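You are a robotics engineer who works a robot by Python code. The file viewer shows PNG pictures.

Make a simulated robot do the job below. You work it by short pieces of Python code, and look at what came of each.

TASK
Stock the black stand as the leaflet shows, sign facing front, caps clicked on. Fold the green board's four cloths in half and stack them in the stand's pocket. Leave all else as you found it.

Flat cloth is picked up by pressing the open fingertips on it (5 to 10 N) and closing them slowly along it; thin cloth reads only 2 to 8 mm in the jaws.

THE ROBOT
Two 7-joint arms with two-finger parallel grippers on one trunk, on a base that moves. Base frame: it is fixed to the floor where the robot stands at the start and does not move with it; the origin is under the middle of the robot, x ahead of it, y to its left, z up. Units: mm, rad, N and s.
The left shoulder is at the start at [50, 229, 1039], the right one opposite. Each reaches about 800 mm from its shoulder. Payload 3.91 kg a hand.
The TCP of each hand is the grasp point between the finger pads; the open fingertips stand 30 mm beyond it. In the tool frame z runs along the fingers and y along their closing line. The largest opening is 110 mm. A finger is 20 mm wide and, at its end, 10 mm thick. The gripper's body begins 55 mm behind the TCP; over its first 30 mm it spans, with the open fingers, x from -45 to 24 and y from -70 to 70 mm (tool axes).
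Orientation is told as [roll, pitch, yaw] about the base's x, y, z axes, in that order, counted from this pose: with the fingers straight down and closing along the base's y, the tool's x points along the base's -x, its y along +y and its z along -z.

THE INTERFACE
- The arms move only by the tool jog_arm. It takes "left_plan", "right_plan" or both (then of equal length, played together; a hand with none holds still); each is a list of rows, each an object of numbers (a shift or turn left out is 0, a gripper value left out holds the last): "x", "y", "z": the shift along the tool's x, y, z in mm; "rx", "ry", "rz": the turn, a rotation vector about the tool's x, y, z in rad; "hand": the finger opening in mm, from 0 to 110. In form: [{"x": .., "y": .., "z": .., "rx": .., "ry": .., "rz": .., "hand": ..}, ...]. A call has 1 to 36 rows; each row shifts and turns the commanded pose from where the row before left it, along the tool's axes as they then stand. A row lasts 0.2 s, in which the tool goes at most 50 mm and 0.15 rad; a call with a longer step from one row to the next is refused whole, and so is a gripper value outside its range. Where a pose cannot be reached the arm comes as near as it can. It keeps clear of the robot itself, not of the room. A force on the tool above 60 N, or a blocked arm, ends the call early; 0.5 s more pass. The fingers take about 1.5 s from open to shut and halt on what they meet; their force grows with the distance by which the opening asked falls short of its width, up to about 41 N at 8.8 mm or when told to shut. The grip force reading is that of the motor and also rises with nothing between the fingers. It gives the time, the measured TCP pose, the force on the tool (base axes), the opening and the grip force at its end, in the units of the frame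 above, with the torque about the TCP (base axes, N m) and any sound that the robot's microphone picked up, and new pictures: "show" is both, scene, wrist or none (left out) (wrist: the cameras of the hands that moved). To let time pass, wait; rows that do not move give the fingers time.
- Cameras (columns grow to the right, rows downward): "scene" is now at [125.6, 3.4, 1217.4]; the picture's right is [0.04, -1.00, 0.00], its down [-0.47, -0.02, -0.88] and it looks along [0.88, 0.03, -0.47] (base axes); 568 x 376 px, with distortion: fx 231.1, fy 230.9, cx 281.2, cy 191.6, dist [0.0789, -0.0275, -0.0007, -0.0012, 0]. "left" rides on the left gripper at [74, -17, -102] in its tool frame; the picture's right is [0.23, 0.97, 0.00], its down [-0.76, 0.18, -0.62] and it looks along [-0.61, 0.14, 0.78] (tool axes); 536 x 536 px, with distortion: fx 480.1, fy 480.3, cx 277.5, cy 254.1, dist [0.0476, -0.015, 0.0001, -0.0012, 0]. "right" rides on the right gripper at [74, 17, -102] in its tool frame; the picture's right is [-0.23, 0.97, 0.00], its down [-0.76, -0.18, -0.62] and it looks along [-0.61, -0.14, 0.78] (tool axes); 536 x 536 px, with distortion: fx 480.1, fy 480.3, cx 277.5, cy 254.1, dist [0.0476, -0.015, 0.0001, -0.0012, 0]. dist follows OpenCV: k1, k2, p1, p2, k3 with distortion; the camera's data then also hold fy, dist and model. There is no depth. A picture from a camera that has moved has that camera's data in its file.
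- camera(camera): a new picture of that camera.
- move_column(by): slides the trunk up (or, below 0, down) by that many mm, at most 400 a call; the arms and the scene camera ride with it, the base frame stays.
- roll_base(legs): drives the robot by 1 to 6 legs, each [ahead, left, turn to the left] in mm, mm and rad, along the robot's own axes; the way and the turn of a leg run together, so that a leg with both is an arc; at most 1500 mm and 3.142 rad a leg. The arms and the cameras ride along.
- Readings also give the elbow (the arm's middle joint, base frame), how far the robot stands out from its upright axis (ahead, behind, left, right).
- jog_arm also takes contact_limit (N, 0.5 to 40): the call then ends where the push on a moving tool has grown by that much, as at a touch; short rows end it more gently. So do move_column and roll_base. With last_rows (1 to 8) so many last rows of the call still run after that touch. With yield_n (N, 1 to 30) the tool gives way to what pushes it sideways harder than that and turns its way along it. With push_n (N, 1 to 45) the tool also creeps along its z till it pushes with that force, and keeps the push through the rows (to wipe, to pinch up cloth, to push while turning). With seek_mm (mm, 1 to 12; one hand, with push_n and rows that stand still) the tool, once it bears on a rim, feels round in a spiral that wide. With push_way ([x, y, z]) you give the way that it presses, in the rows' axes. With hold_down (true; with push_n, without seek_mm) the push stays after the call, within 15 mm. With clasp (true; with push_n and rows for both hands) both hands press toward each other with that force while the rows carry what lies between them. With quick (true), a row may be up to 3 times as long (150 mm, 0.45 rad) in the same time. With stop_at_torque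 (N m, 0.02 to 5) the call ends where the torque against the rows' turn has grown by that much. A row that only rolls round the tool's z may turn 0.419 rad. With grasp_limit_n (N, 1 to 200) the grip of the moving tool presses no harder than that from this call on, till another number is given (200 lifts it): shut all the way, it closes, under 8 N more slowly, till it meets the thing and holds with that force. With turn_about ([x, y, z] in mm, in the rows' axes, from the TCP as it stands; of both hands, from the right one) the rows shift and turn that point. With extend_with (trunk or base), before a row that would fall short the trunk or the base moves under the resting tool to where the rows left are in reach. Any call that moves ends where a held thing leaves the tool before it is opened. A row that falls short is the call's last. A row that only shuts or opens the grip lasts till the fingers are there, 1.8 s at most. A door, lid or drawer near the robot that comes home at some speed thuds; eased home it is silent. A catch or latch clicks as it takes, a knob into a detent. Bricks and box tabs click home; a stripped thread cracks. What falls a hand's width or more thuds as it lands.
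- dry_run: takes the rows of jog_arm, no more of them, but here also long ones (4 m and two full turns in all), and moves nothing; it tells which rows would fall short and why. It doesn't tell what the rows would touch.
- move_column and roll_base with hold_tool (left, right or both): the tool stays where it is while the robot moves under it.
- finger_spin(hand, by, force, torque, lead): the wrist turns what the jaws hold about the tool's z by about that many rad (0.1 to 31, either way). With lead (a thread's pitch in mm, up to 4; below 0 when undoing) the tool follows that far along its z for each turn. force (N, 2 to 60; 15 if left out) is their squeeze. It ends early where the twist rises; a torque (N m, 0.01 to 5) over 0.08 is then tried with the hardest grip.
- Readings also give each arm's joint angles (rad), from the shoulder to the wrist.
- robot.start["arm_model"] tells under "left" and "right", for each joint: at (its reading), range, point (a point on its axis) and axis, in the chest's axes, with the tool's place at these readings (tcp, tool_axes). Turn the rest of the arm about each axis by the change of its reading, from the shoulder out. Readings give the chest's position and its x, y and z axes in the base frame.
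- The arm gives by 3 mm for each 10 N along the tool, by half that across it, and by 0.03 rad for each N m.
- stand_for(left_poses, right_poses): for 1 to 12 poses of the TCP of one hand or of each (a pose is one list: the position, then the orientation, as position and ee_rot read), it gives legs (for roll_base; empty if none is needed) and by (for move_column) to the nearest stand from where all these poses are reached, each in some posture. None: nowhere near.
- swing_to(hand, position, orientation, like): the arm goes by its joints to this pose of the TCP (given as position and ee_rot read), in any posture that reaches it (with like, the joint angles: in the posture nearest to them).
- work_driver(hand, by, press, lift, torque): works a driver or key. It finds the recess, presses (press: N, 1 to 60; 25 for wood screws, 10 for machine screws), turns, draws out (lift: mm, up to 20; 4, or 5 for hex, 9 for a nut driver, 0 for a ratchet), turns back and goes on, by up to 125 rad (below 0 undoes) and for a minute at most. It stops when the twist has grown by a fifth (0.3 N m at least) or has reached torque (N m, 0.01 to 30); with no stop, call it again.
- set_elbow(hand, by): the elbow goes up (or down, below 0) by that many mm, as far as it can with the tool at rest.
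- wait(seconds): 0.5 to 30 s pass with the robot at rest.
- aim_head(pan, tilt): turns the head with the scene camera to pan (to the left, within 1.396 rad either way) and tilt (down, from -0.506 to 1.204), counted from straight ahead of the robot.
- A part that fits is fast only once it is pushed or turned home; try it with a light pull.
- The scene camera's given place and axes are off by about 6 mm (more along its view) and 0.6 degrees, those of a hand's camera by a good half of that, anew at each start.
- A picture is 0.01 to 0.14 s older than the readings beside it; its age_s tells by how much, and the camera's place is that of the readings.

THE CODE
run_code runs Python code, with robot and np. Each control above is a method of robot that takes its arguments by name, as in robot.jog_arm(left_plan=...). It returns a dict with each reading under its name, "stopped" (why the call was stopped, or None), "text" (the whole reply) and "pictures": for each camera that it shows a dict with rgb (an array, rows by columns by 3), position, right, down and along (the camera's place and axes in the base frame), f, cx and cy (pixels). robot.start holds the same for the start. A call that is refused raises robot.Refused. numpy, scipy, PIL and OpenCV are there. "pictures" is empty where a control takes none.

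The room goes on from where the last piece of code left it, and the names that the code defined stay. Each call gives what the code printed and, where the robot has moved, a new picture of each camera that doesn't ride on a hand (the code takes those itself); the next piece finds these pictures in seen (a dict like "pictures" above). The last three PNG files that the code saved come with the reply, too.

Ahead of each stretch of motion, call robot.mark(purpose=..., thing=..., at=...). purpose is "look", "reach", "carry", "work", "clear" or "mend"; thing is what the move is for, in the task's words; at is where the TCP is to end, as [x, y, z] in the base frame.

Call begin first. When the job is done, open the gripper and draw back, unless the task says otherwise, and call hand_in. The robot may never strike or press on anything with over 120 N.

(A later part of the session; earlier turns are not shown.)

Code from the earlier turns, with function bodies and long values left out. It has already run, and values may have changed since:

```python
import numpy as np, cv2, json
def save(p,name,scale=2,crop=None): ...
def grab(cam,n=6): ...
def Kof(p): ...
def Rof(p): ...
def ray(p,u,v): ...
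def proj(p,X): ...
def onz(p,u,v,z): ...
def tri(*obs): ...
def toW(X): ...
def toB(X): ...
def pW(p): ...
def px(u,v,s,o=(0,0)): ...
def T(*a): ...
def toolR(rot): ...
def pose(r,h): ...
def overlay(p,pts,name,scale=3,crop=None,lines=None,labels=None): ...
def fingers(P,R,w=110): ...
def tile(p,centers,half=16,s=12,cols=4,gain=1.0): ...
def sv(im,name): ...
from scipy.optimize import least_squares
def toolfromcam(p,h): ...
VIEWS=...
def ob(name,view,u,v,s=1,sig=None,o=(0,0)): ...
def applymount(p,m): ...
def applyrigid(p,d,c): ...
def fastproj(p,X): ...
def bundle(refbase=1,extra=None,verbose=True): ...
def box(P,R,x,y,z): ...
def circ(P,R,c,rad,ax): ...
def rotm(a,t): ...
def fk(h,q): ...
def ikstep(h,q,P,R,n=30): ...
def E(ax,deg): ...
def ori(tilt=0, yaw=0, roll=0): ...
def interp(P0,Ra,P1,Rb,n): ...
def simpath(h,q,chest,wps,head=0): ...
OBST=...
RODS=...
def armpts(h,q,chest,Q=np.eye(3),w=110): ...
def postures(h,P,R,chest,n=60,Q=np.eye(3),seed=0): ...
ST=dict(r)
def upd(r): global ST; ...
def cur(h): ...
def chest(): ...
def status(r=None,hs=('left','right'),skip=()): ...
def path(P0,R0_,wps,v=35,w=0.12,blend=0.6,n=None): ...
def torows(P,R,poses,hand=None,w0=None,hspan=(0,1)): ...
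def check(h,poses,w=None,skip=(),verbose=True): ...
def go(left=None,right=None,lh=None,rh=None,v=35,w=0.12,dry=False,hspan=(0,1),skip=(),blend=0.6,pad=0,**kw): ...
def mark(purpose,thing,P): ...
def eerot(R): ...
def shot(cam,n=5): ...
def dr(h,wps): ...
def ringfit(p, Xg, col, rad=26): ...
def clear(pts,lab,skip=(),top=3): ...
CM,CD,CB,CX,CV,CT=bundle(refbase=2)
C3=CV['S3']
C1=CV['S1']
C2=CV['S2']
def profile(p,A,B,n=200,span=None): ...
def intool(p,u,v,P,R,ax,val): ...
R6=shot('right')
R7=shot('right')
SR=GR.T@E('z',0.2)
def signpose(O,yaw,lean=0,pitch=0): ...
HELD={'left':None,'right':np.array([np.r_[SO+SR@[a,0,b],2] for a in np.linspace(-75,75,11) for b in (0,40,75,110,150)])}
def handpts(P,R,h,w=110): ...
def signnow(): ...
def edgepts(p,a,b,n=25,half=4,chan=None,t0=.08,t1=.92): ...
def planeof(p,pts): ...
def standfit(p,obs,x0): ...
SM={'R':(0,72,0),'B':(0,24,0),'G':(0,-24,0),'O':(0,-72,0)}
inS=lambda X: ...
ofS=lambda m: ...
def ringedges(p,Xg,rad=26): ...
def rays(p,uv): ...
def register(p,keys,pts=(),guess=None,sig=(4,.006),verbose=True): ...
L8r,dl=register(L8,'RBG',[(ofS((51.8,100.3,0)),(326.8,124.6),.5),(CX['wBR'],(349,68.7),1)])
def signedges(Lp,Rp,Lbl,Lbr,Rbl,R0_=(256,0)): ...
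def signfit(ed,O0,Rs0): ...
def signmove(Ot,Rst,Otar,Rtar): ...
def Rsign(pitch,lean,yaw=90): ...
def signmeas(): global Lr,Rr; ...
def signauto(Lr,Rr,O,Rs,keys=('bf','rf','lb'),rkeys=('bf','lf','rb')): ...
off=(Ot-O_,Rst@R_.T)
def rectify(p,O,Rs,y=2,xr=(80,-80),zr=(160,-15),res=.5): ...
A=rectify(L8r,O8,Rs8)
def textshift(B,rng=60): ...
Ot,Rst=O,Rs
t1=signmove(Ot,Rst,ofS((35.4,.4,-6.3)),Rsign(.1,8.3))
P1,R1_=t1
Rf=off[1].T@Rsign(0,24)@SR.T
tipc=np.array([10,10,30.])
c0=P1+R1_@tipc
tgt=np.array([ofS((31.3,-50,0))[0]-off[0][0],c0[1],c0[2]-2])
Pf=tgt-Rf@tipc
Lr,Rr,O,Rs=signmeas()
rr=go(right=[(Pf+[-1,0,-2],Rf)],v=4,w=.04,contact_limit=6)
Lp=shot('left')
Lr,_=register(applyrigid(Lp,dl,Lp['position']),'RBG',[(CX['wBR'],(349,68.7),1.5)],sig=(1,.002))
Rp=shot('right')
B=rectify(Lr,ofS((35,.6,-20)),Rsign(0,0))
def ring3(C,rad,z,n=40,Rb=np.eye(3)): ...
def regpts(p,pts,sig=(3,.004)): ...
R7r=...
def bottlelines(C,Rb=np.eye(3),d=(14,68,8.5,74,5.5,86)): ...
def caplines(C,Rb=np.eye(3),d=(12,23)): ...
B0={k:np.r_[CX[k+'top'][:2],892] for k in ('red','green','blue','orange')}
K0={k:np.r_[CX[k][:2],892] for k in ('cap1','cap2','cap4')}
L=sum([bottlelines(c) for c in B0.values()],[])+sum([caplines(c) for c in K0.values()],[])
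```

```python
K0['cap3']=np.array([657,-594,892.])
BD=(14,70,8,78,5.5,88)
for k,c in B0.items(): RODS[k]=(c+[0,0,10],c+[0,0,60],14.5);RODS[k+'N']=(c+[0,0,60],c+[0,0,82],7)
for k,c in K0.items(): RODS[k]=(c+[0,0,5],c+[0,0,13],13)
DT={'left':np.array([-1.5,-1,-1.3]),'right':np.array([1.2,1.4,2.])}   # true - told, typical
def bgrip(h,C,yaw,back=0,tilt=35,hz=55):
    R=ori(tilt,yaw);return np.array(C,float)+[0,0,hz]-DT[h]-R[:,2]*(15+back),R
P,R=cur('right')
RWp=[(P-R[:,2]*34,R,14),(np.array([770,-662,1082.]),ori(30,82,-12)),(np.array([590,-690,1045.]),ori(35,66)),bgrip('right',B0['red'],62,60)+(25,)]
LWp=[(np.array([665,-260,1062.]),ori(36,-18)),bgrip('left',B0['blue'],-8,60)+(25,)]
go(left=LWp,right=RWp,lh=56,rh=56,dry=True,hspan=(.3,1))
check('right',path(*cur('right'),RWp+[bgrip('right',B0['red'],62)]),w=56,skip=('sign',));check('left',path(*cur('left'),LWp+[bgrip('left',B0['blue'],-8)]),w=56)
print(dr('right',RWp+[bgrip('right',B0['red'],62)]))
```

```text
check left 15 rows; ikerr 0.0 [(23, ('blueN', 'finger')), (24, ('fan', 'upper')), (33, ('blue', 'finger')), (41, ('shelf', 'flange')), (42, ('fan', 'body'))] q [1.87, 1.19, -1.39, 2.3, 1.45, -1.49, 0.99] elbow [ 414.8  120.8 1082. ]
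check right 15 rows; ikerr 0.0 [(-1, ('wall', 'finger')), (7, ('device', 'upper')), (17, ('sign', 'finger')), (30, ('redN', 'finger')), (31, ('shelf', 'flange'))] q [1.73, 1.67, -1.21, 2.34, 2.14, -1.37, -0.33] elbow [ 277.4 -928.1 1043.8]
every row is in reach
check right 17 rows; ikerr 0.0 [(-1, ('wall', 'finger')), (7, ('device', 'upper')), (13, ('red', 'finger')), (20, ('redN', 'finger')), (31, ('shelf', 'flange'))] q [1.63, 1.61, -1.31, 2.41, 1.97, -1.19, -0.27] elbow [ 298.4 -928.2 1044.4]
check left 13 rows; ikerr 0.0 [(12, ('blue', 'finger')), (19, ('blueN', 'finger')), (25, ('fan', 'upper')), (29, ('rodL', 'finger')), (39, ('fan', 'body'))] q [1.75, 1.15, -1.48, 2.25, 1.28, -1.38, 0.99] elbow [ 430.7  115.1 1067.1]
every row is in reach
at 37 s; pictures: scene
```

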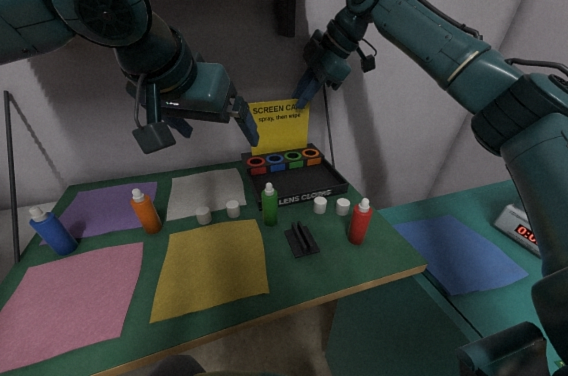

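```python
def circ3(c,rad,n):
    n=np.array(n,float)/np.linalg.norm(n);a=np.cross(n,[0,0,1.]);a/=np.linalg.norm(a);b=np.cross(n,a);t=np.linspace(0,2*np.pi,50);return np.array(c)+rad*(np.outer(np.cos(t),a)+np.outer(np.sin(t),b))
rim=[(C1,px(u,v,3)) for u,v in ((672,390),(655,460),(600,512),(500,535),(400,520),(300,465),(240,385),(222,310),(560,180),(470,140))]+[(C2,px(u,v,3)) for u,v in ((392,810),(340,905),(250,980),(100,1017),(330,620))]+[(C3,px(u,v,3)) for u,v in ((25,410),(14,355),(14,470))]
def ff(x):
    c=x[:3];n=np.array([np.cos(x[4]),np.sin(x[4]),x[5]]);n/=np.linalg.norm(n);res=[]
    for p,uv in rim:
        o,d=ray(p,*uv);X=o+d*((c-o)@n)/(d@n);res.append(np.linalg.norm(X-c)-x[3])
    return np.r_[res,x[4]*10,x[5]*30]
s=least_squares(ff,[680,90,1095,150,0,0]);print(np.round(s.x,2).tolist(),np.round(s.fun,1))
FANX=s.x
c,Q=chest();q=np.array(ST['right_joint angles']);_,_,J,_=fk('right',q);J=J@Q.T+c
S9=shot('scene');o=S9['position']
overlay(S9,None,'s.png',3,(280,0,568,376),lines=[circ3(J[3],62,J[3]-o),circ3(J[3],45,J[3]-o),circ3((J[3]+J[5])/2,45,(J[3]+J[5])/2-o),circ3(J[3]*.7+J[1]*.3,62,J[3]*.7+J[1]*.3-o),J[[1,3,5]]])
overlay(C1,None,'a.png',4,(40,20,260,250),lines=[circ3(s.x[:3],s.x[3],[np.cos(s.x[4]),np.sin(s.x[4]),s.x[5]])])
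```

```text
[659.45, 76.48, 1115.4, 133.48, 0.03, 0.0] [-2.4  0.5 -1.4 -5.2 -2.6  1.9  1.6  0.1  1.5  0.5 -1.9  4.5  8.5 -2.5
 -3.7  0.3  2.9 -2.8  0.3  0.1]
at 37 s; pictures: s.png, a.png
```

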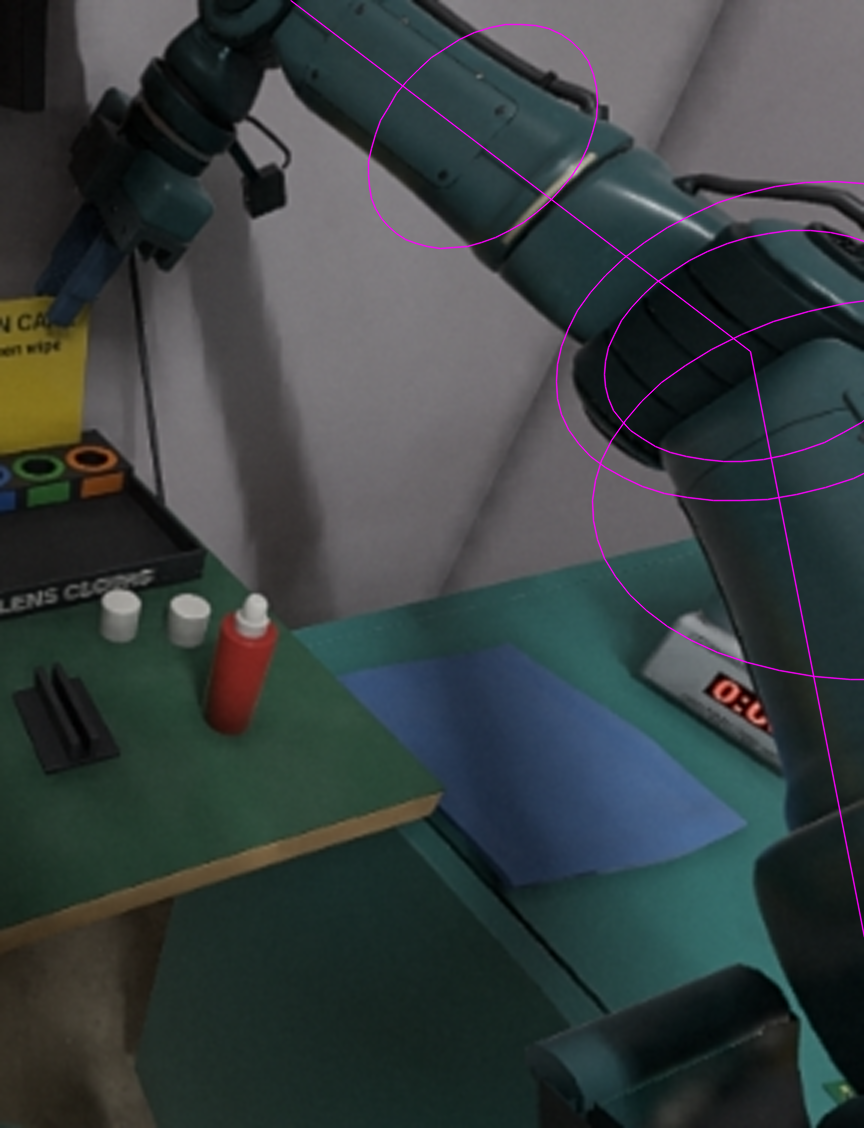

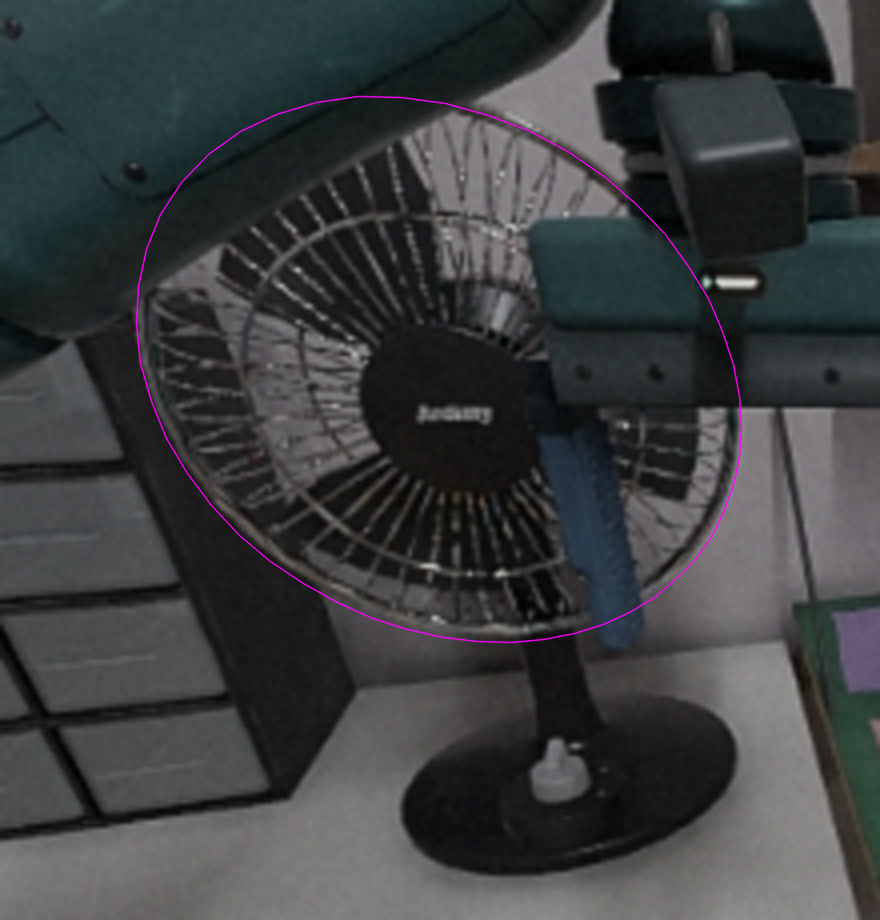

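```python
CLOUD={'fan':np.array([[660+s_*42*(1-(r_/139)**4)**.5,76+r_*np.cos(b),1115+r_*np.sin(b)] for s_ in (-1,1) for r_ in (20,60,90,110,122,131,137) for b in np.linspace(0,2*np.pi,60)])}
def armpts(h,q,chest,Q=np.eye(3),w=110):
    p,R,J,_=fk(h,q);J=J@Q.T+chest;pts,lab=handpts(Q@p+chest,Q@R,h,w);ex=[]
    for t in np.linspace(0,1,7): ex.append(np.r_[J[1]+(J[3]-J[1])*t,55 if t==1 else 48]);lab.append('upper')
    for t in np.linspace(0.15,.9,8): ex.append(np.r_[J[3]+(J[5]-J[3])*t,44-8*t]);lab.append('fore')
    return np.vstack([pts,ex]),lab
def between(lw,rw,lh=56,rh=56,**k):
    W={'left':lw or [cur('left')],'right':rw or [cur('right')]};N=max(len(path(*cur(h),x,**k)) for h,x in W.items());c,Q=chest()
    ps_={h:path(*cur(h),x,n=N,**k) for h,x in W.items()};q={h:np.array(ST[h+'_joint angles']) for h in W};best=(1e9,)
    for i in range(N):
        A={}
        for h,w_ in (('left',lh),('right',rh)):
            P,R=ps_[h][i];q[h]=ikstep(h,q[h],Q.T@(P-c),Q.T@R)[0];A[h]=armpts(h,q[h],c,Q,w_)
        a,b=A['left'][0],A['right'][0];d=np.linalg.norm(a[:,None,:3]-b[None,:,:3],axis=2)-a[:,None,3]-b[None,:,3];j,l=np.unravel_index(d.argmin(),d.shape)
        best=min(best,(round(float(d.min())),i,A['left'][1][j],A['right'][1][l]))
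    print('between arms',best)
P,R=cur('right')
RWp=[(P-R[:,2]*36,R,14),(np.array([770,-655,1082.]),ori(30,70,-10)),(np.array([660,-570,1050.]),ori(35,25)),bgrip('right',B0['green'],8,60)+(25,)]
LWp=[(np.array([650,-300,1062.]),ori(36,-28)),bgrip('left',B0['blue'],-22,60)+(25,)]
go(left=LWp,right=RWp,lh=56,rh=56,dry=True,hspan=(.4,1));between(LWp,RWp)
```

```text
check left 19 rows; ikerr 0.0 [(16, ('fan', 'upper')), (18, ('blueN', 'finger')), (18, ('fan', 'body')), (29, ('blue', 'finger')), (41, ('shelf', 'flange'))] q [1.8, 1.28, -1.33, 2.25, 1.56, -1.38, 0.63] elbow [ 391.3  132.  1068.1]
check right 19 rows; ikerr 0.0 [(-1, ('wall', 'finger')), (17, ('sign', 'finger')), (22, ('greenN', 'finger')), (25, ('shelf', 'flange')), (32, ('green', 'finger'))] q [1.96, 0.75, -1.43, 2.37, 1.45, -1.6, 1.49] elbow [ 512.2 -813.5 1132.7]
every row is in reach
between arms (206, 0, 'finger', 'finger')
at 37 s; pictures: scene
```

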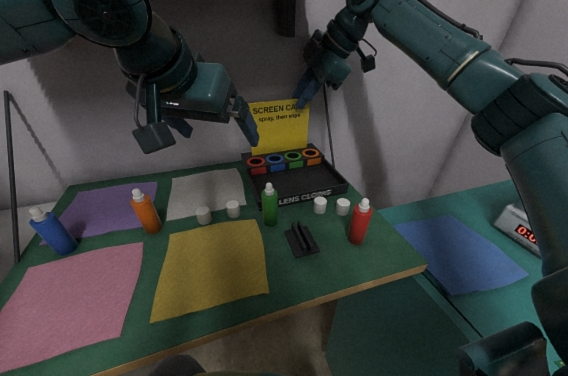

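```python
LWp=[(np.array([645,-300,1066.]),ori(36,-24)),bgrip('left',B0['blue'],-12,60)+(25,)]
go(left=LWp,dry=True,lh=56)
mark('reach','green bottle',RWp[-1][0])
rr=go(left=LWp,right=RWp,lh=56,rh=56,hspan=(.4,1));status(rr)
LA=shot('left');RA=shot('right')
overlay(LA,None,'l.png',2.5,(0,0,536,370),lines=bottlelines(B0['blue']-DT['left'],d=BD));overlay(RA,None,'r.png',2.5,(0,0,536,370),lines=bottlelines(B0['green']-DT['right'],d=BD))
```

```text
check left 12 rows; ikerr 0.0 [(16, ('fan', 'upper')), (22, ('blueN', 'finger')), (32, ('blue', 'finger')), (32, ('fan', 'body')), (43, ('shelf', 'flange'))] q [1.85, 1.22, -1.37, 2.29, 1.48, -1.46, 0.88] elbow [ 407.4  124.7 1077. ]
every row is in reach
["left joints allow a turn about the tool's z of: [3.84, -2.094]", "right joints allow a turn about the tool's z of: [1.571, -4.538]"]
left P [ 652.7 -149.6 1009.7] z [0.561, -0.125, -0.818] y [0.213, 0.977, -0.003] F [1.3 0.6 0.9] T [-0.06, 0.22, -0.07] open 56.4 gf 0.1
    q [1.85, 1.22, -1.38, 2.29, 1.48, -1.45, 0.88] elbow [ 405.7  125.6 1077.9] [(31, 'blueN', 'finger'), (32, 'fan', 'body'), (36, 'blue', 'finger')]
right P [ 609.6 -499.1 1006.3] z [0.576, 0.079, -0.814] y [-0.138, 0.99, -0.002] F [ 2.3 -1.4  1.7] T [0.16, 0.37, 0.1] open 55.7 gf 0.1
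    q [1.96, 0.75, -1.44, 2.38, 1.44, -1.59, 1.5] elbow [ 511.6 -813.6 1135. ] [(31, 'greenN', 'finger'), (35, 'green', 'finger'), (63, 'holder', 'finger')]
t 40.9 chest [ 239.2 -389.1 1040.2]
at 41 s; pictures: scene, l.png, r.png
```

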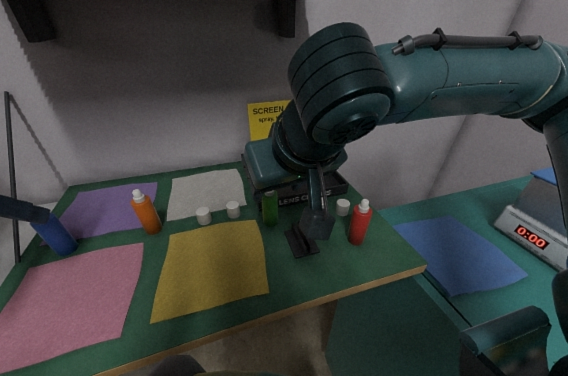

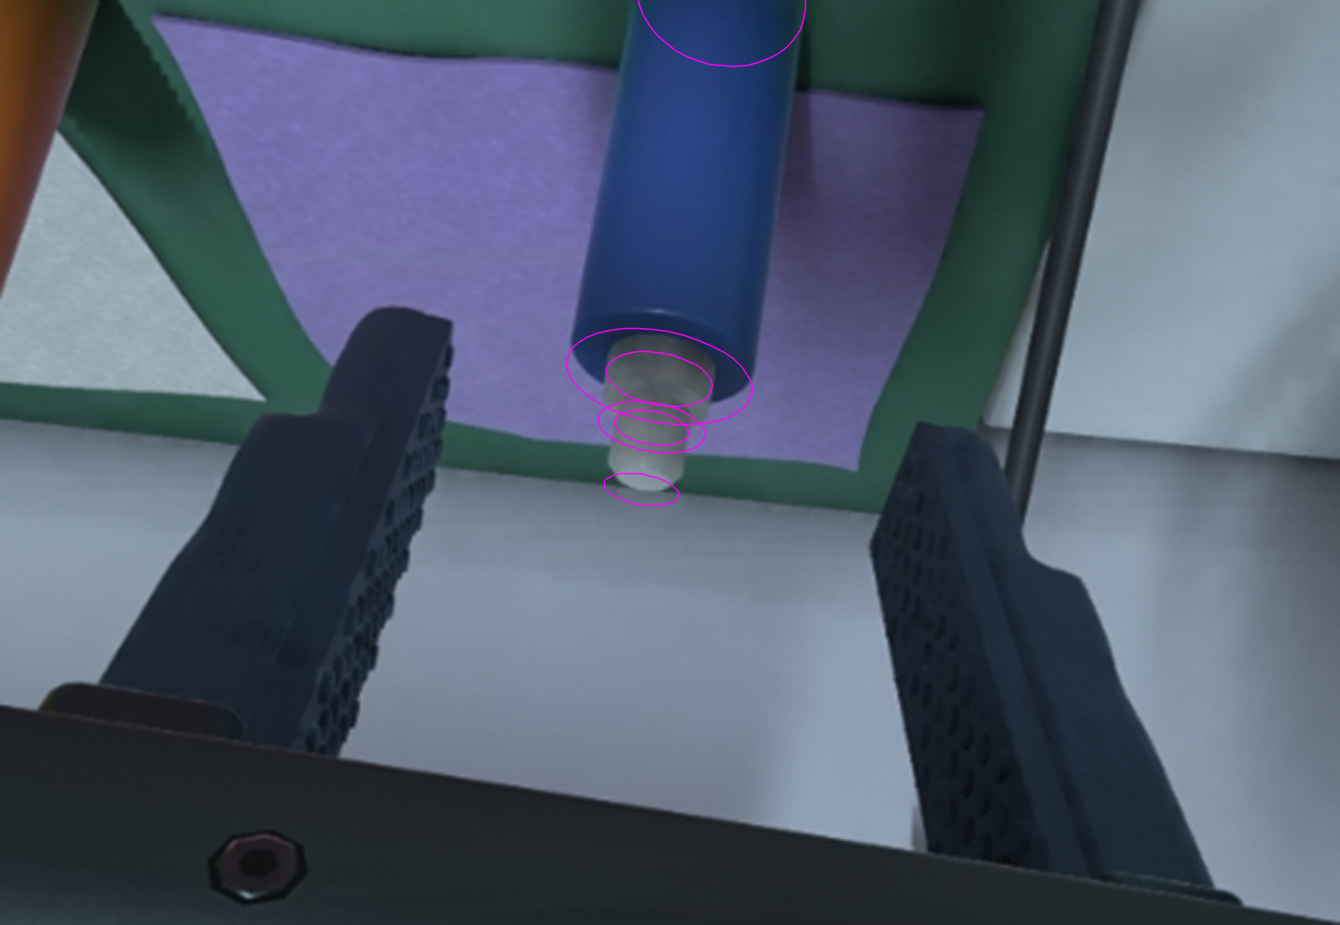

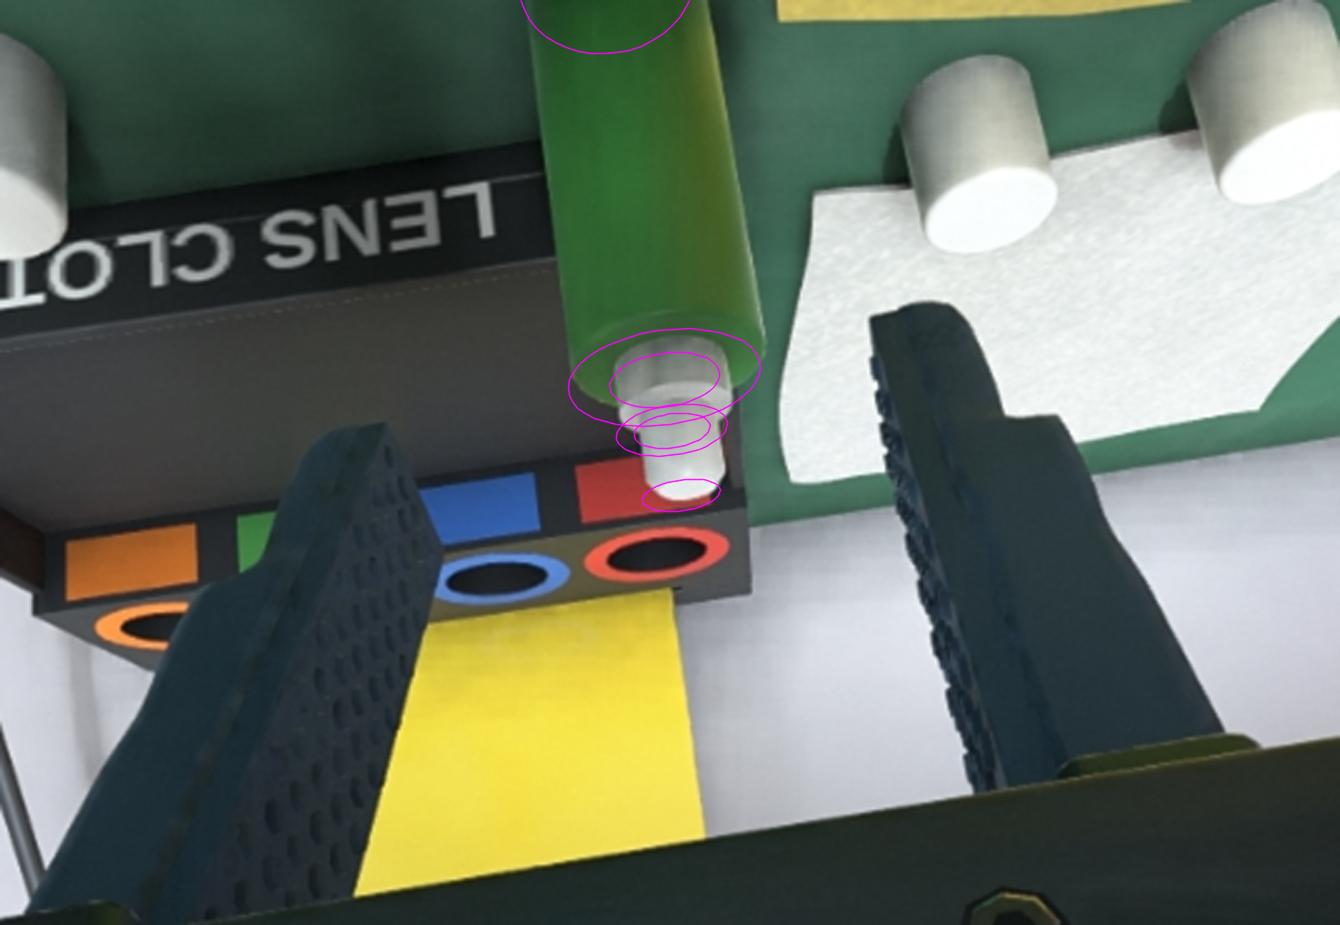

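```python
g=bgrip('right',B0['green']+[0,.7,0],8,hz=53)
mark('reach','green bottle',g[0])
rr=go(right=[g],v=22);rr=upd(robot.jog_arm(right_plan=[{'hand':21}]));status(rr,('right',),skip=('green','greenN'))
RG=shot('right');GPg,GRg=cur('right')
def bottlepts(O,Rb): return np.array([np.r_[O+Rb@[0,0,z],r_] for z,r_ in ((14,14),(30,14),(45,14),(56,14),(80,7))]+[np.r_[O+Rb@[13*np.cos(a),13*np.sin(a),1],1] for a in np.arange(8)*np.pi/4])
BO={};BR={}
def sethold(h,C):
    P,R=cur(h);BO[h]=R.T@(np.array(C,float)-P);BR[h]=R.T.copy();HELD[h]=bottlepts(BO[h],BR[h])
def objpose(h,O,yaw,tilt=35):
    R=ori(tilt,yaw);return np.array(O,float)-R@BO[h],R
sethold('right',B0['green']-DT['right']+[0,.7,-2]);RODS.pop('green');RODS.pop('greenN')
overlay(RG,None,'r.png',2.5,(0,0,536,370),lines=bottlelines(GPg+GRg@BO['right'],d=BD))
H={k:ofS(SM[k]) for k in SM}
wp=[objpose('right',B0['green']+[0,0,45],8)+(22,),objpose('right',[760,-570,945],4),objpose('right',H['G']-DT['right']+[-6,0,14],1)+(22,)]
go(right=wp,dry=True)
```

```text
["right joints allow a turn about the tool's z of: [1.571, -4.538]"]
right P [ 644.3 -493.9  955.7] z [0.567, 0.085, -0.819] y [-0.141, 0.99, 0.006] F [ 3.  -1.6  1.4] T [0.18, 0.44, 0.12] open 26.9 gf 25.6
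    q [1.83, 0.74, -1.55, 2.33, 1.24, -1.51, 1.48] elbow [ 525.1 -810.7 1103. ] [(22, 'stand', 'finger'), (35, 'board', 'finger'), (37, 'holder', 'finger')]
t 44.1 chest [ 239.2 -389.1 1040.2]
check right 12 rows; ikerr 0.0 [(4, ('board', 'held')), (12, ('stand', 'held')), (19, ('sign', 'finger')), (21, ('shelf', 'wrist')), (23, ('holder', 'held'))] q [1.82, 0.79, -1.54, 1.68, 1.29, -1.37, 0.9] elbow [ 515.9 -823.  1097.9]
every row is in reach
at 44 s; pictures: scene, r.png
```

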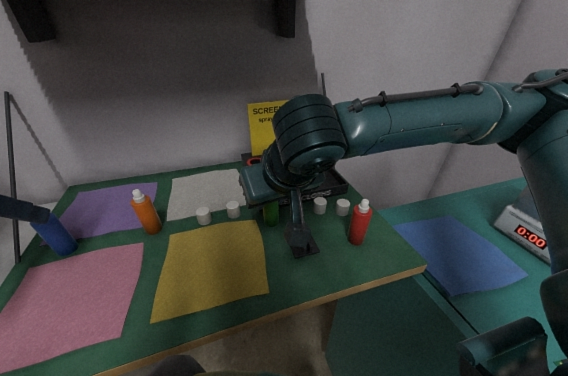

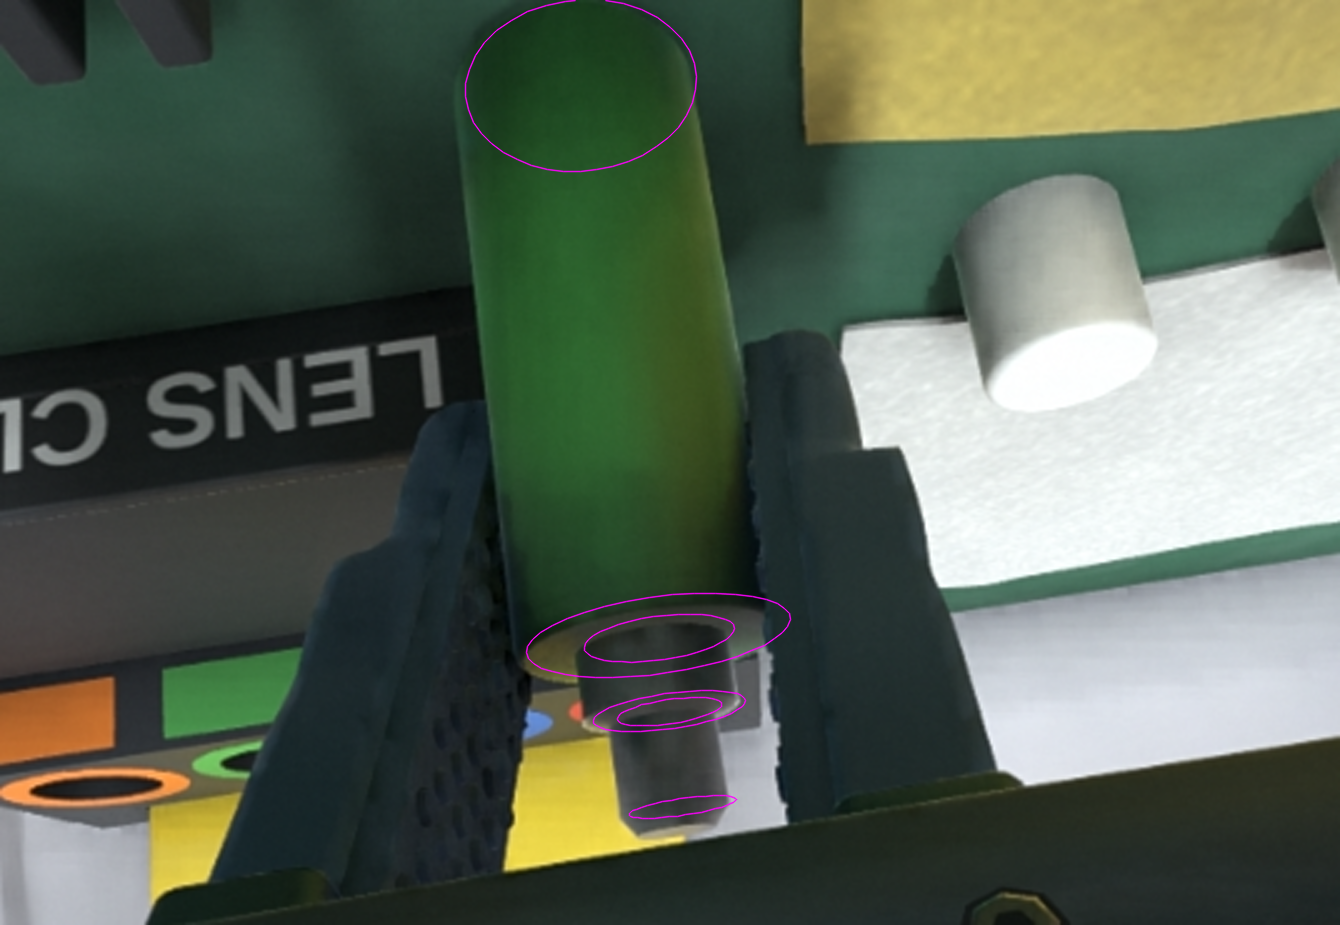

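```python
wp[-1]=objpose('right',H['G']-DT['right']+[-16,0,15],1)+(22,)
mark('carry','green bottle',wp[-1][0])
rr=go(right=wp,pad=1);status(rr,('right',))
RH=shot('right');P,R=cur('right')
overlay(RH,None,'r.png',3,(0,0,536,370),lines=bottlelines(P+R@BO['right'],R@BR['right'],d=BD)+[ring3(H[k]-DT['right'],r_,0) for k in H for r_ in (15,21.7)])
```

```text
["right joints allow a turn about the tool's z of: [2.094, -3.84]"]
right P [ 811.  -600.3 1002.2] z [0.569, 0.012, -0.823] y [-0.021, 1.0, -0.001] F [ 2.9 -1.7  1.2] T [0.2, 0.45, 0.09] open 26.9 gf 25.7
    q [1.83, 0.81, -1.54, 1.71, 1.31, -1.38, 0.91] elbow [ 511.6 -827.1 1099.2] [(12, 'stand', 'held'), (24, 'shelf', 'wrist'), (29, 'sign', 'finger')]
t 46.9 chest [ 239.2 -389.1 1039.8]
at 47 s; pictures: scene, r.png
```

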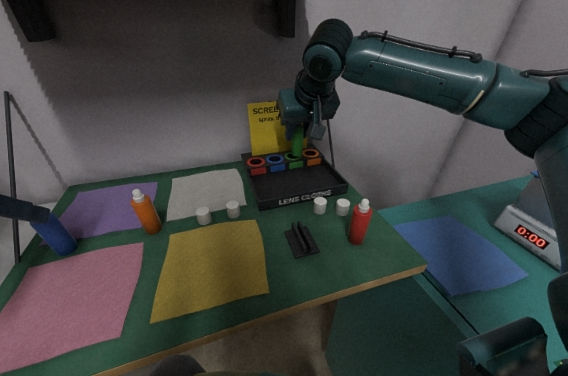

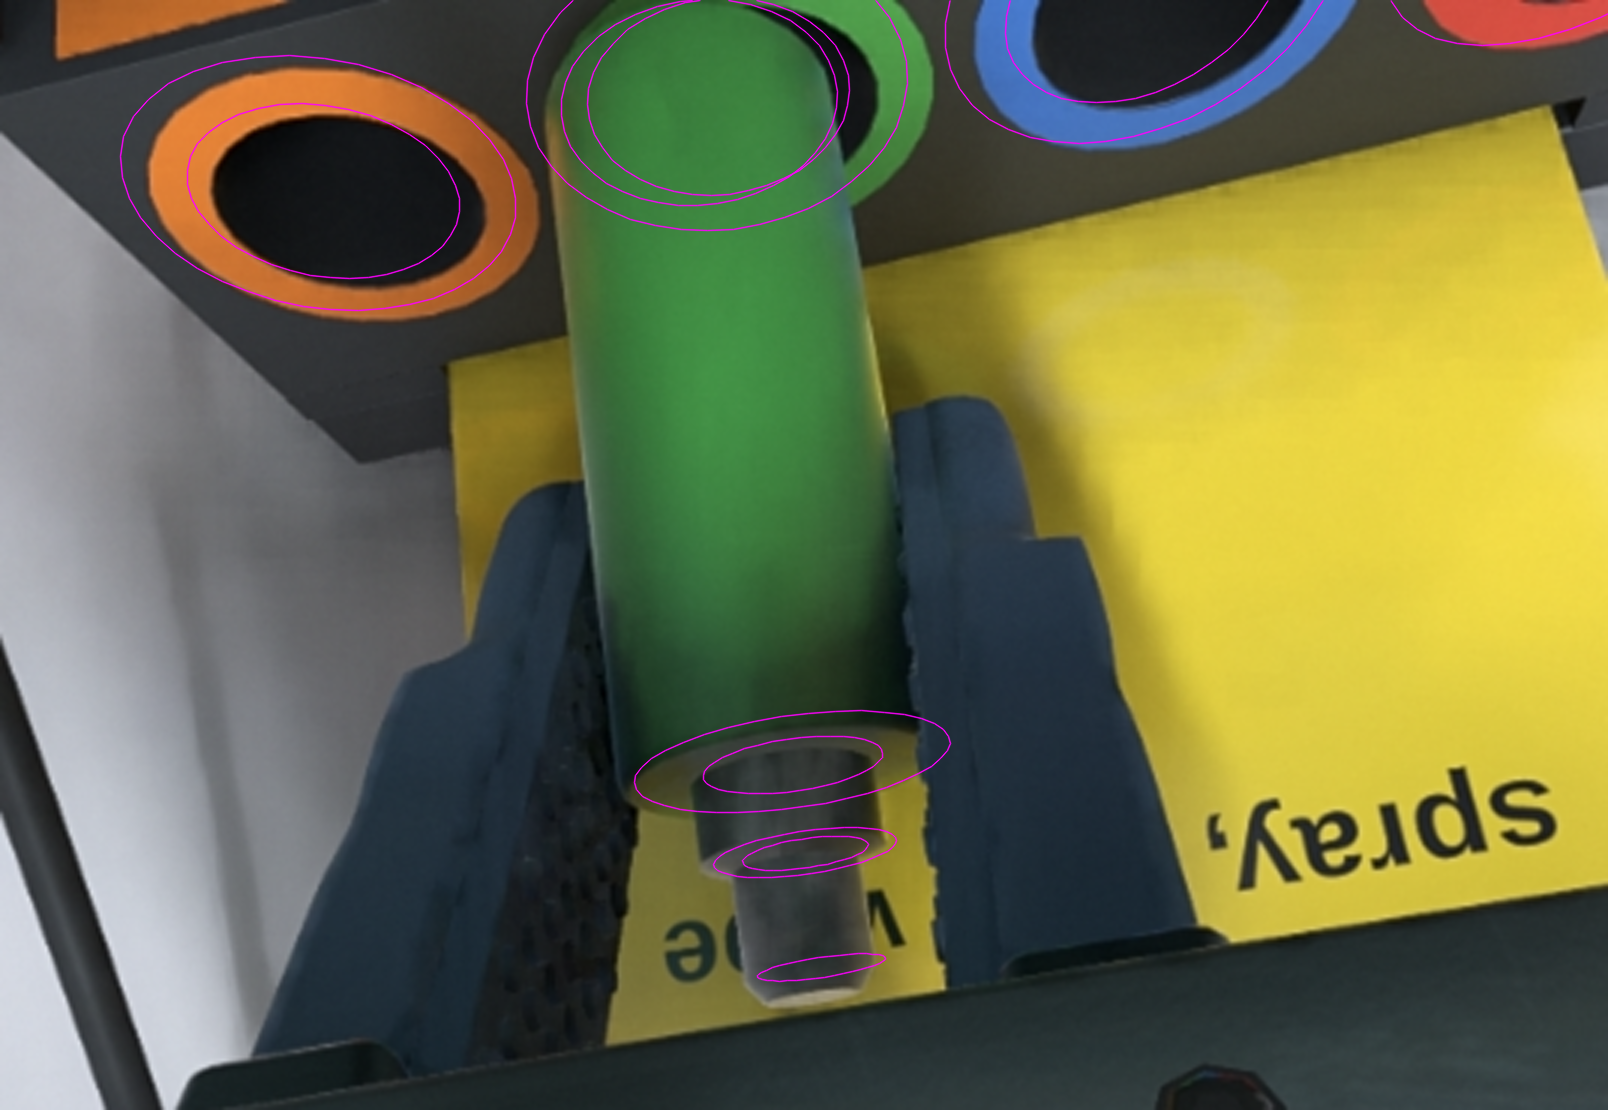

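```python
sv(np.vstack([tile(RA,[(274,192),(268,137)],half=26,s=9,cols=2,gain=1.0),tile(RG,[(269,322),(262,255)],half=26,s=9,cols=2,gain=1.5)]),'a.png')
def silhou(p,O,Rb,rad,z0,z1,n=14,half=7,chan=None):
    ax=Rb[:,2];out=[]
    for sg in (-1,1):
        w=p['position']-O;w=w-ax*(w@ax);D=np.linalg.norm(w);w/=D;t=np.cross(ax,w);e=rad*(w*rad/D+sg*t*np.sqrt(1-(rad/D)**2))
        a,b=proj(p,[O+e+ax*z0,O+e+ax*z1]);out.append(edgepts(p,a,b,n=n,half=half,chan=chan,t0=0,t1=1))
    return out
def axdist(p,uv,O,ax):
    D=rays(p,uv)@Rof(p);n=np.cross(D,ax);n/=np.linalg.norm(n,axis=1)[:,None];return np.abs(n@(O-p['position']))
RHr,dH=register(RH,'OBR',[(ofS((52.3,-98.5,0)),px(359,463,3),.7)],guess=np.array([0,1.5,-2]),sig=(4,.005))
P,R=cur('right');O=P+R@BO['right'];Rb=R@BR['right']
sil=silhou(RH,O+[0,-1,0],Rb,14,4,30,chan=[-.5,1,-.5])+silhou(RH,O+[0,-1,0],Rb,5.7,80,86,n=5,half=5)
im=cv2.resize(RH['rgb'],None,fx=3,fy=3,interpolation=cv2.INTER_CUBIC)[:1050,450:1100].copy()
for s_ in sil:
    for a,b in s_: cv2.circle(im,(int(a*3+1-450),int(b*3+1)),1,(255,0,255),-1)
sv(im,'b.png')
```

```text
register [ 1.3 -1.4  0.1  2.6  0.5 -3.5 15.  21.5] {'O': 96, 'B': 48} rms 0.13
at 47 s; pictures: a.png, b.png
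```

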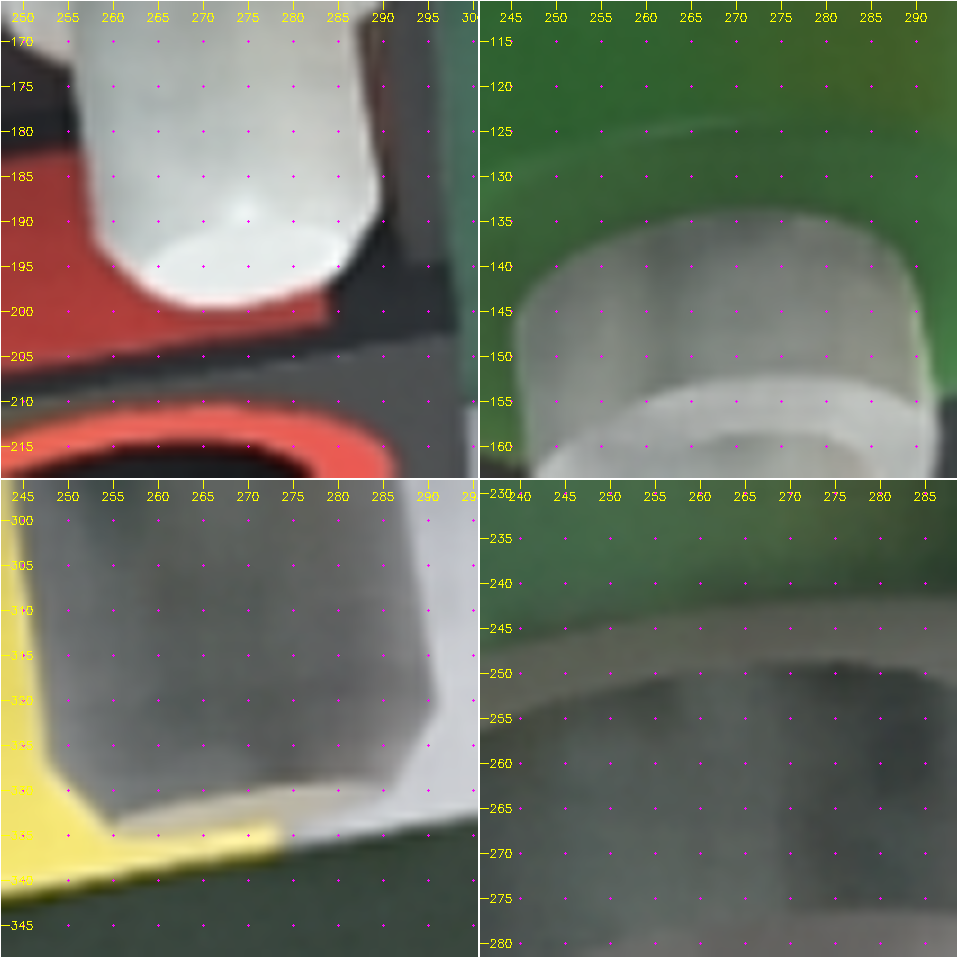

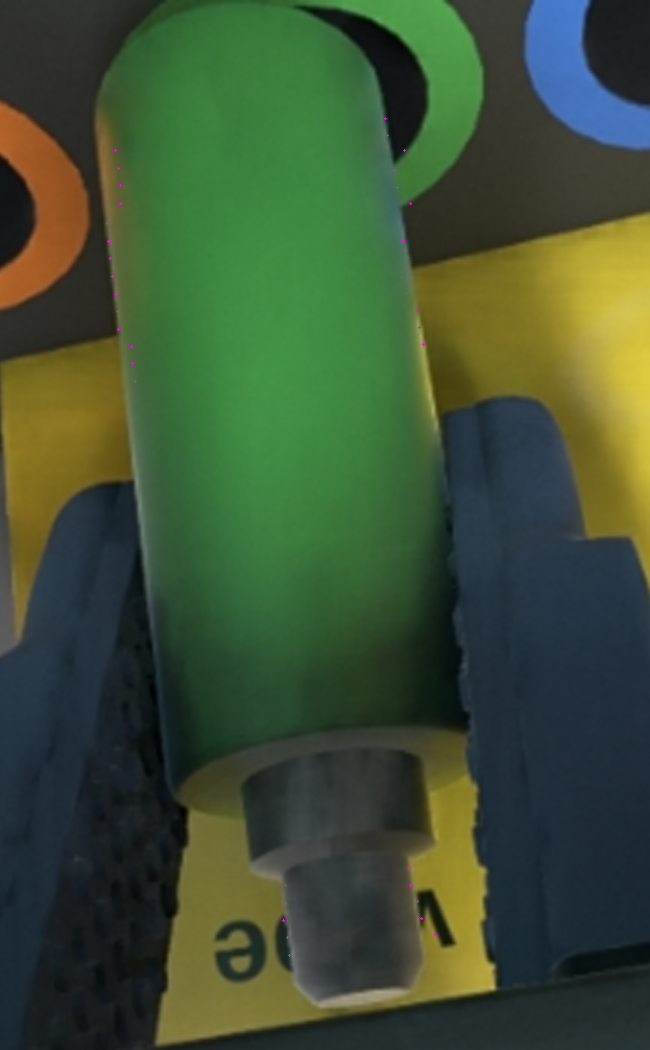

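```python
N_,e=tri((RA,274,195),(RG,270.5,332));print(N_,e,GRg.T@(N_-GPg))
for zt in (977,978,979): print(zt,onz(RA,274,195,zt),onz(RG,270.5,332,zt))
P,R=cur('right');Nt=GRg.T@(N_-GPg);Nw=P+R@Nt;Rb=R@BR['right']
for uv in [px(548,105,3),px(826,75,3),px(581,480,3),px(893,420,3)]: print(axdist(RH,[uv],Nw,Rb[:,2]))
BD=(14,68,8,76,5.5,88)
def bottlelines(C,Rb=np.eye(3),d=None): return [ring3(C,13,0,Rb=Rb),ring3(C,14,1.5,Rb=Rb),ring3(C,14,68,Rb=Rb),ring3(C,8,68,Rb=Rb),ring3(C,8,76,Rb=Rb),ring3(C,5.6,85,Rb=Rb),ring3(C,4,87.5,Rb=Rb)]
O=Nw-Rb[:,2]*87.5
overlay(RH,None,'r.png',4,(120,0,400,345),lines=bottlelines(O,Rb))
overlay(RA,None,'a.png',4,(150,0,400,230),lines=bottlelines(N_-[0,0,87.5]))
```

```text
[ 647.8 -493.   979. ] [0.4, 0.4] [-16.4   0.6 -17. ]
977 [ 652.7 -492.5  977. ] [ 662.3 -493.9  977. ]
978 [ 650.4 -492.5  978. ] [ 654.9 -493.6  978. ]
979 [ 648.  -492.6  979. ] [ 647.5 -493.3  979. ]
[14.1]
[13.1]
[14.8]
[13.8]
at 47 s; pictures: r.png, a.png
```

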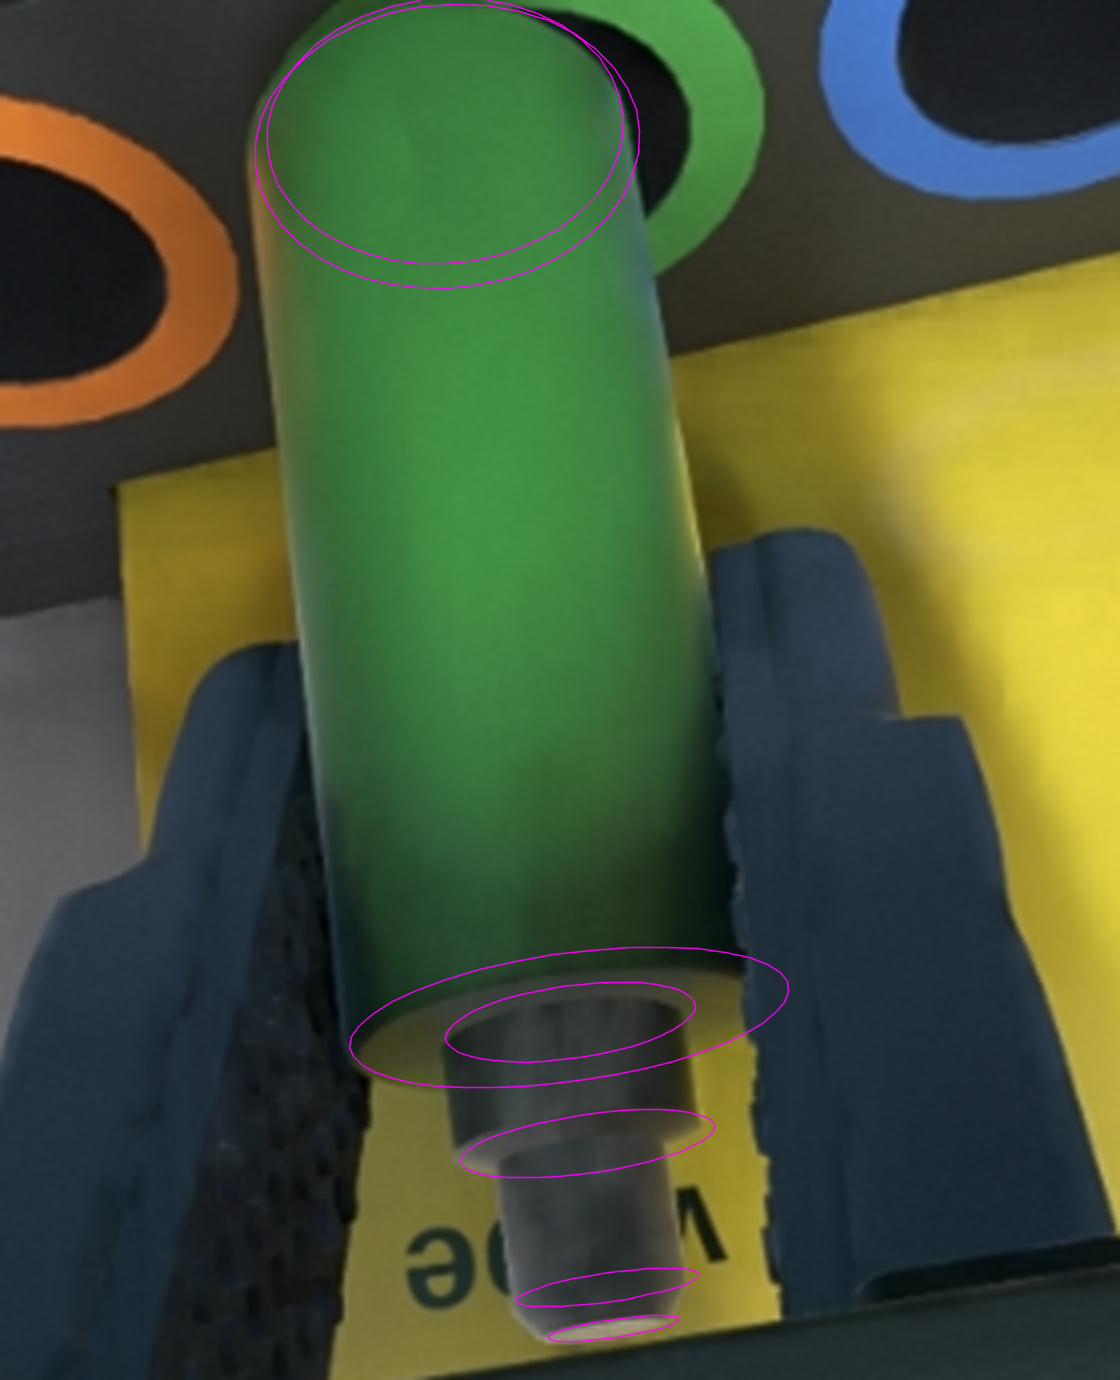

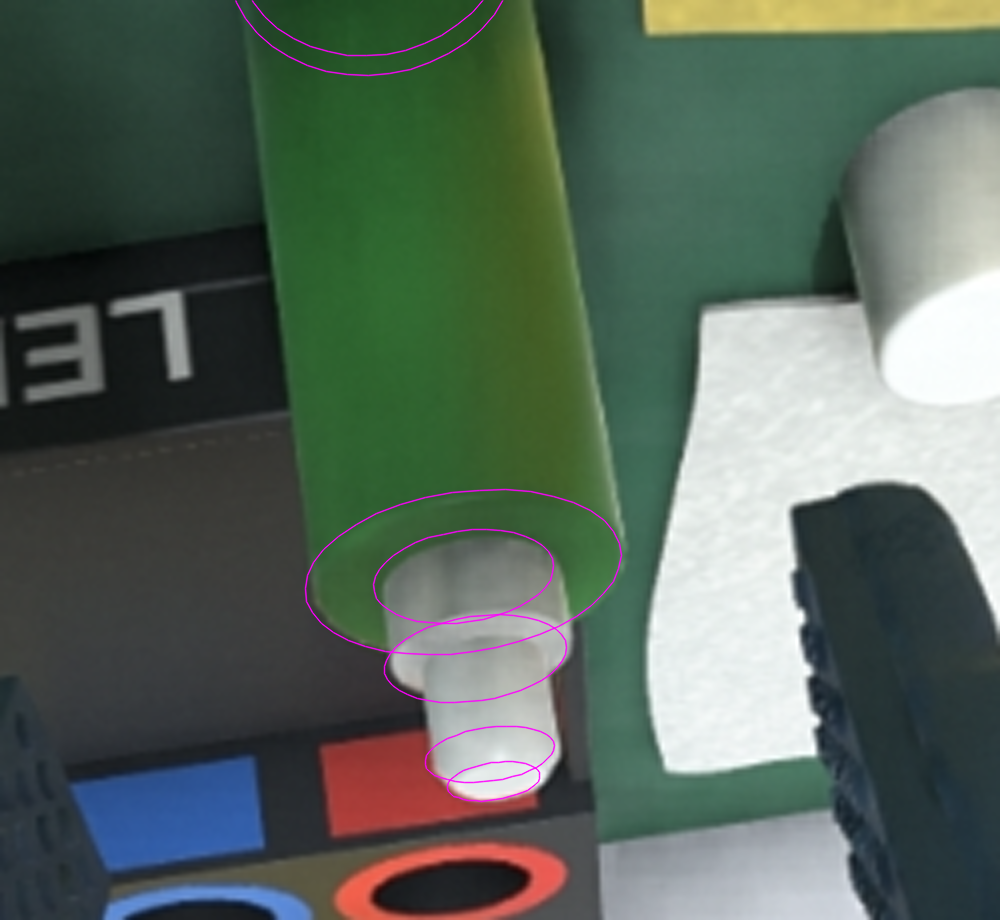

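```python
wFR=onz(R7r,*px(494,434,5,(290,20)),892.5);yBR=onz(R7r,*px(432,192,5,(290,20)),892.5);print(wFR,yBR)
for nm,p,pts in (('RA',RA,[(wFR,px(812,192,2.5),1),(yBR,px(779,22,2.5),1),(CX['wBR'],px(790,483,2.5),1.5),(CX['wFL'],px(1259,410,2.5),99),(ofS(SM['R']),px(657,555,2.5),1),(ofS(SM['B']),px(503,579,2.5),1),(ofS((-26.5,-98.8,0)),px(33,614,2.5),1),(CX['cap2']+[0,0,.5],px(990,209,2.5),1.5)]),
                 ('RG',RG,[(wFR,px(841,326,2.5),1),(yBR,px(807,144,2.5),1),(ofS(SM['O']),px(95,788,2.5),1),(CX['cap2']+[0,0,.5],px(1071,366,2.5),1.5),(ofS((51.8,100.3,0)),px(762,727,2.5),1)])):
    q=regpts(p,pts);print(nm,'bottle axis in told frame', p['position']+Rof(p).T@Rof(q)@(B0['green']+[0,0,50]-q['position']))
def widthat(p,O,Rb,z,half=9):
    out=[]
    ax=Rb[:,2]
    for sg in (-1,1):
        w=p['position']-O;w=w-ax*(w@ax);D=np.linalg.norm(w);w/=D;t=np.cross(ax,w)
        rs=np.arange(11.5,16.5,.1);X,c=profile(p,O+ax*z+sg*t*11.5,O+ax*z+sg*t*16.4,50,[ax*k for k in np.linspace(-1.5,1.5,7)])
        g=np.linalg.norm(np.gradient(c,axis=0),axis=1);i=g.argmax();m=g>g[i]*.6;m&=abs(rs-rs[i])<.6;rr_=(rs[m]*g[m]).sum()/g[m].sum();out.append(rr_*D/np.hypot(D,rr_))
    return np.round(out,2).tolist(),round(np.mean(out),2)
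for z in (8,14,18,24,30,36): print(z,'RH',widthat(RH,O,Rb,z),'RG',widthat(RG,N_-[0,0,87.5],np.eye(3),z),'RA',widthat(RA,N_-[0,0,87.5],np.eye(3),z+25))
```

```text
[ 716.6 -456.7  892.5] [ 668.1 -465.   892.5]
reg [ 2.9  0.5  2.9  3.8  1.4 -4.6] 2.6
RA bottle axis in told frame [ 651.  -492.1  939.3]
reg [ 3.3 -0.2  2.5  3.2  1.4 -2.8] 1.4
RG bottle axis in told frame [ 650.6 -491.6  939.6]
8 RH ([13.22, 14.63], np.float64(13.93)) RG ([13.35, 14.44], np.float64(13.9)) RA ([14.52, 13.35], np.float64(13.93))
14 RH ([13.25, 14.62], np.float64(13.94)) RG ([13.31, 14.49], np.float64(13.9)) RA ([14.47, 13.3], np.float64(13.88))
18 RH ([13.25, 14.58], np.float64(13.92)) RG ([13.36, 14.44], np.float64(13.9)) RA ([14.57, 13.3], np.float64(13.94))
24 RH ([13.26, 14.55], np.float64(13.9)) RG ([13.35, 14.43], np.float64(13.89)) RA ([14.33, 13.34], np.float64(13.84))
30 RH ([13.31, 14.48], np.float64(13.89)) RG ([13.41, 14.44], np.float64(13.92)) RA ([14.58, 13.3], np.float64(13.94))
36 RH ([13.3, 14.58], np.float64(13.94)) RG ([13.32, 14.44], np.float64(13.88)) RA ([14.4, 13.25], np.float64(13.83))
at 47 s; pictures: none, as the robot has not moved
```

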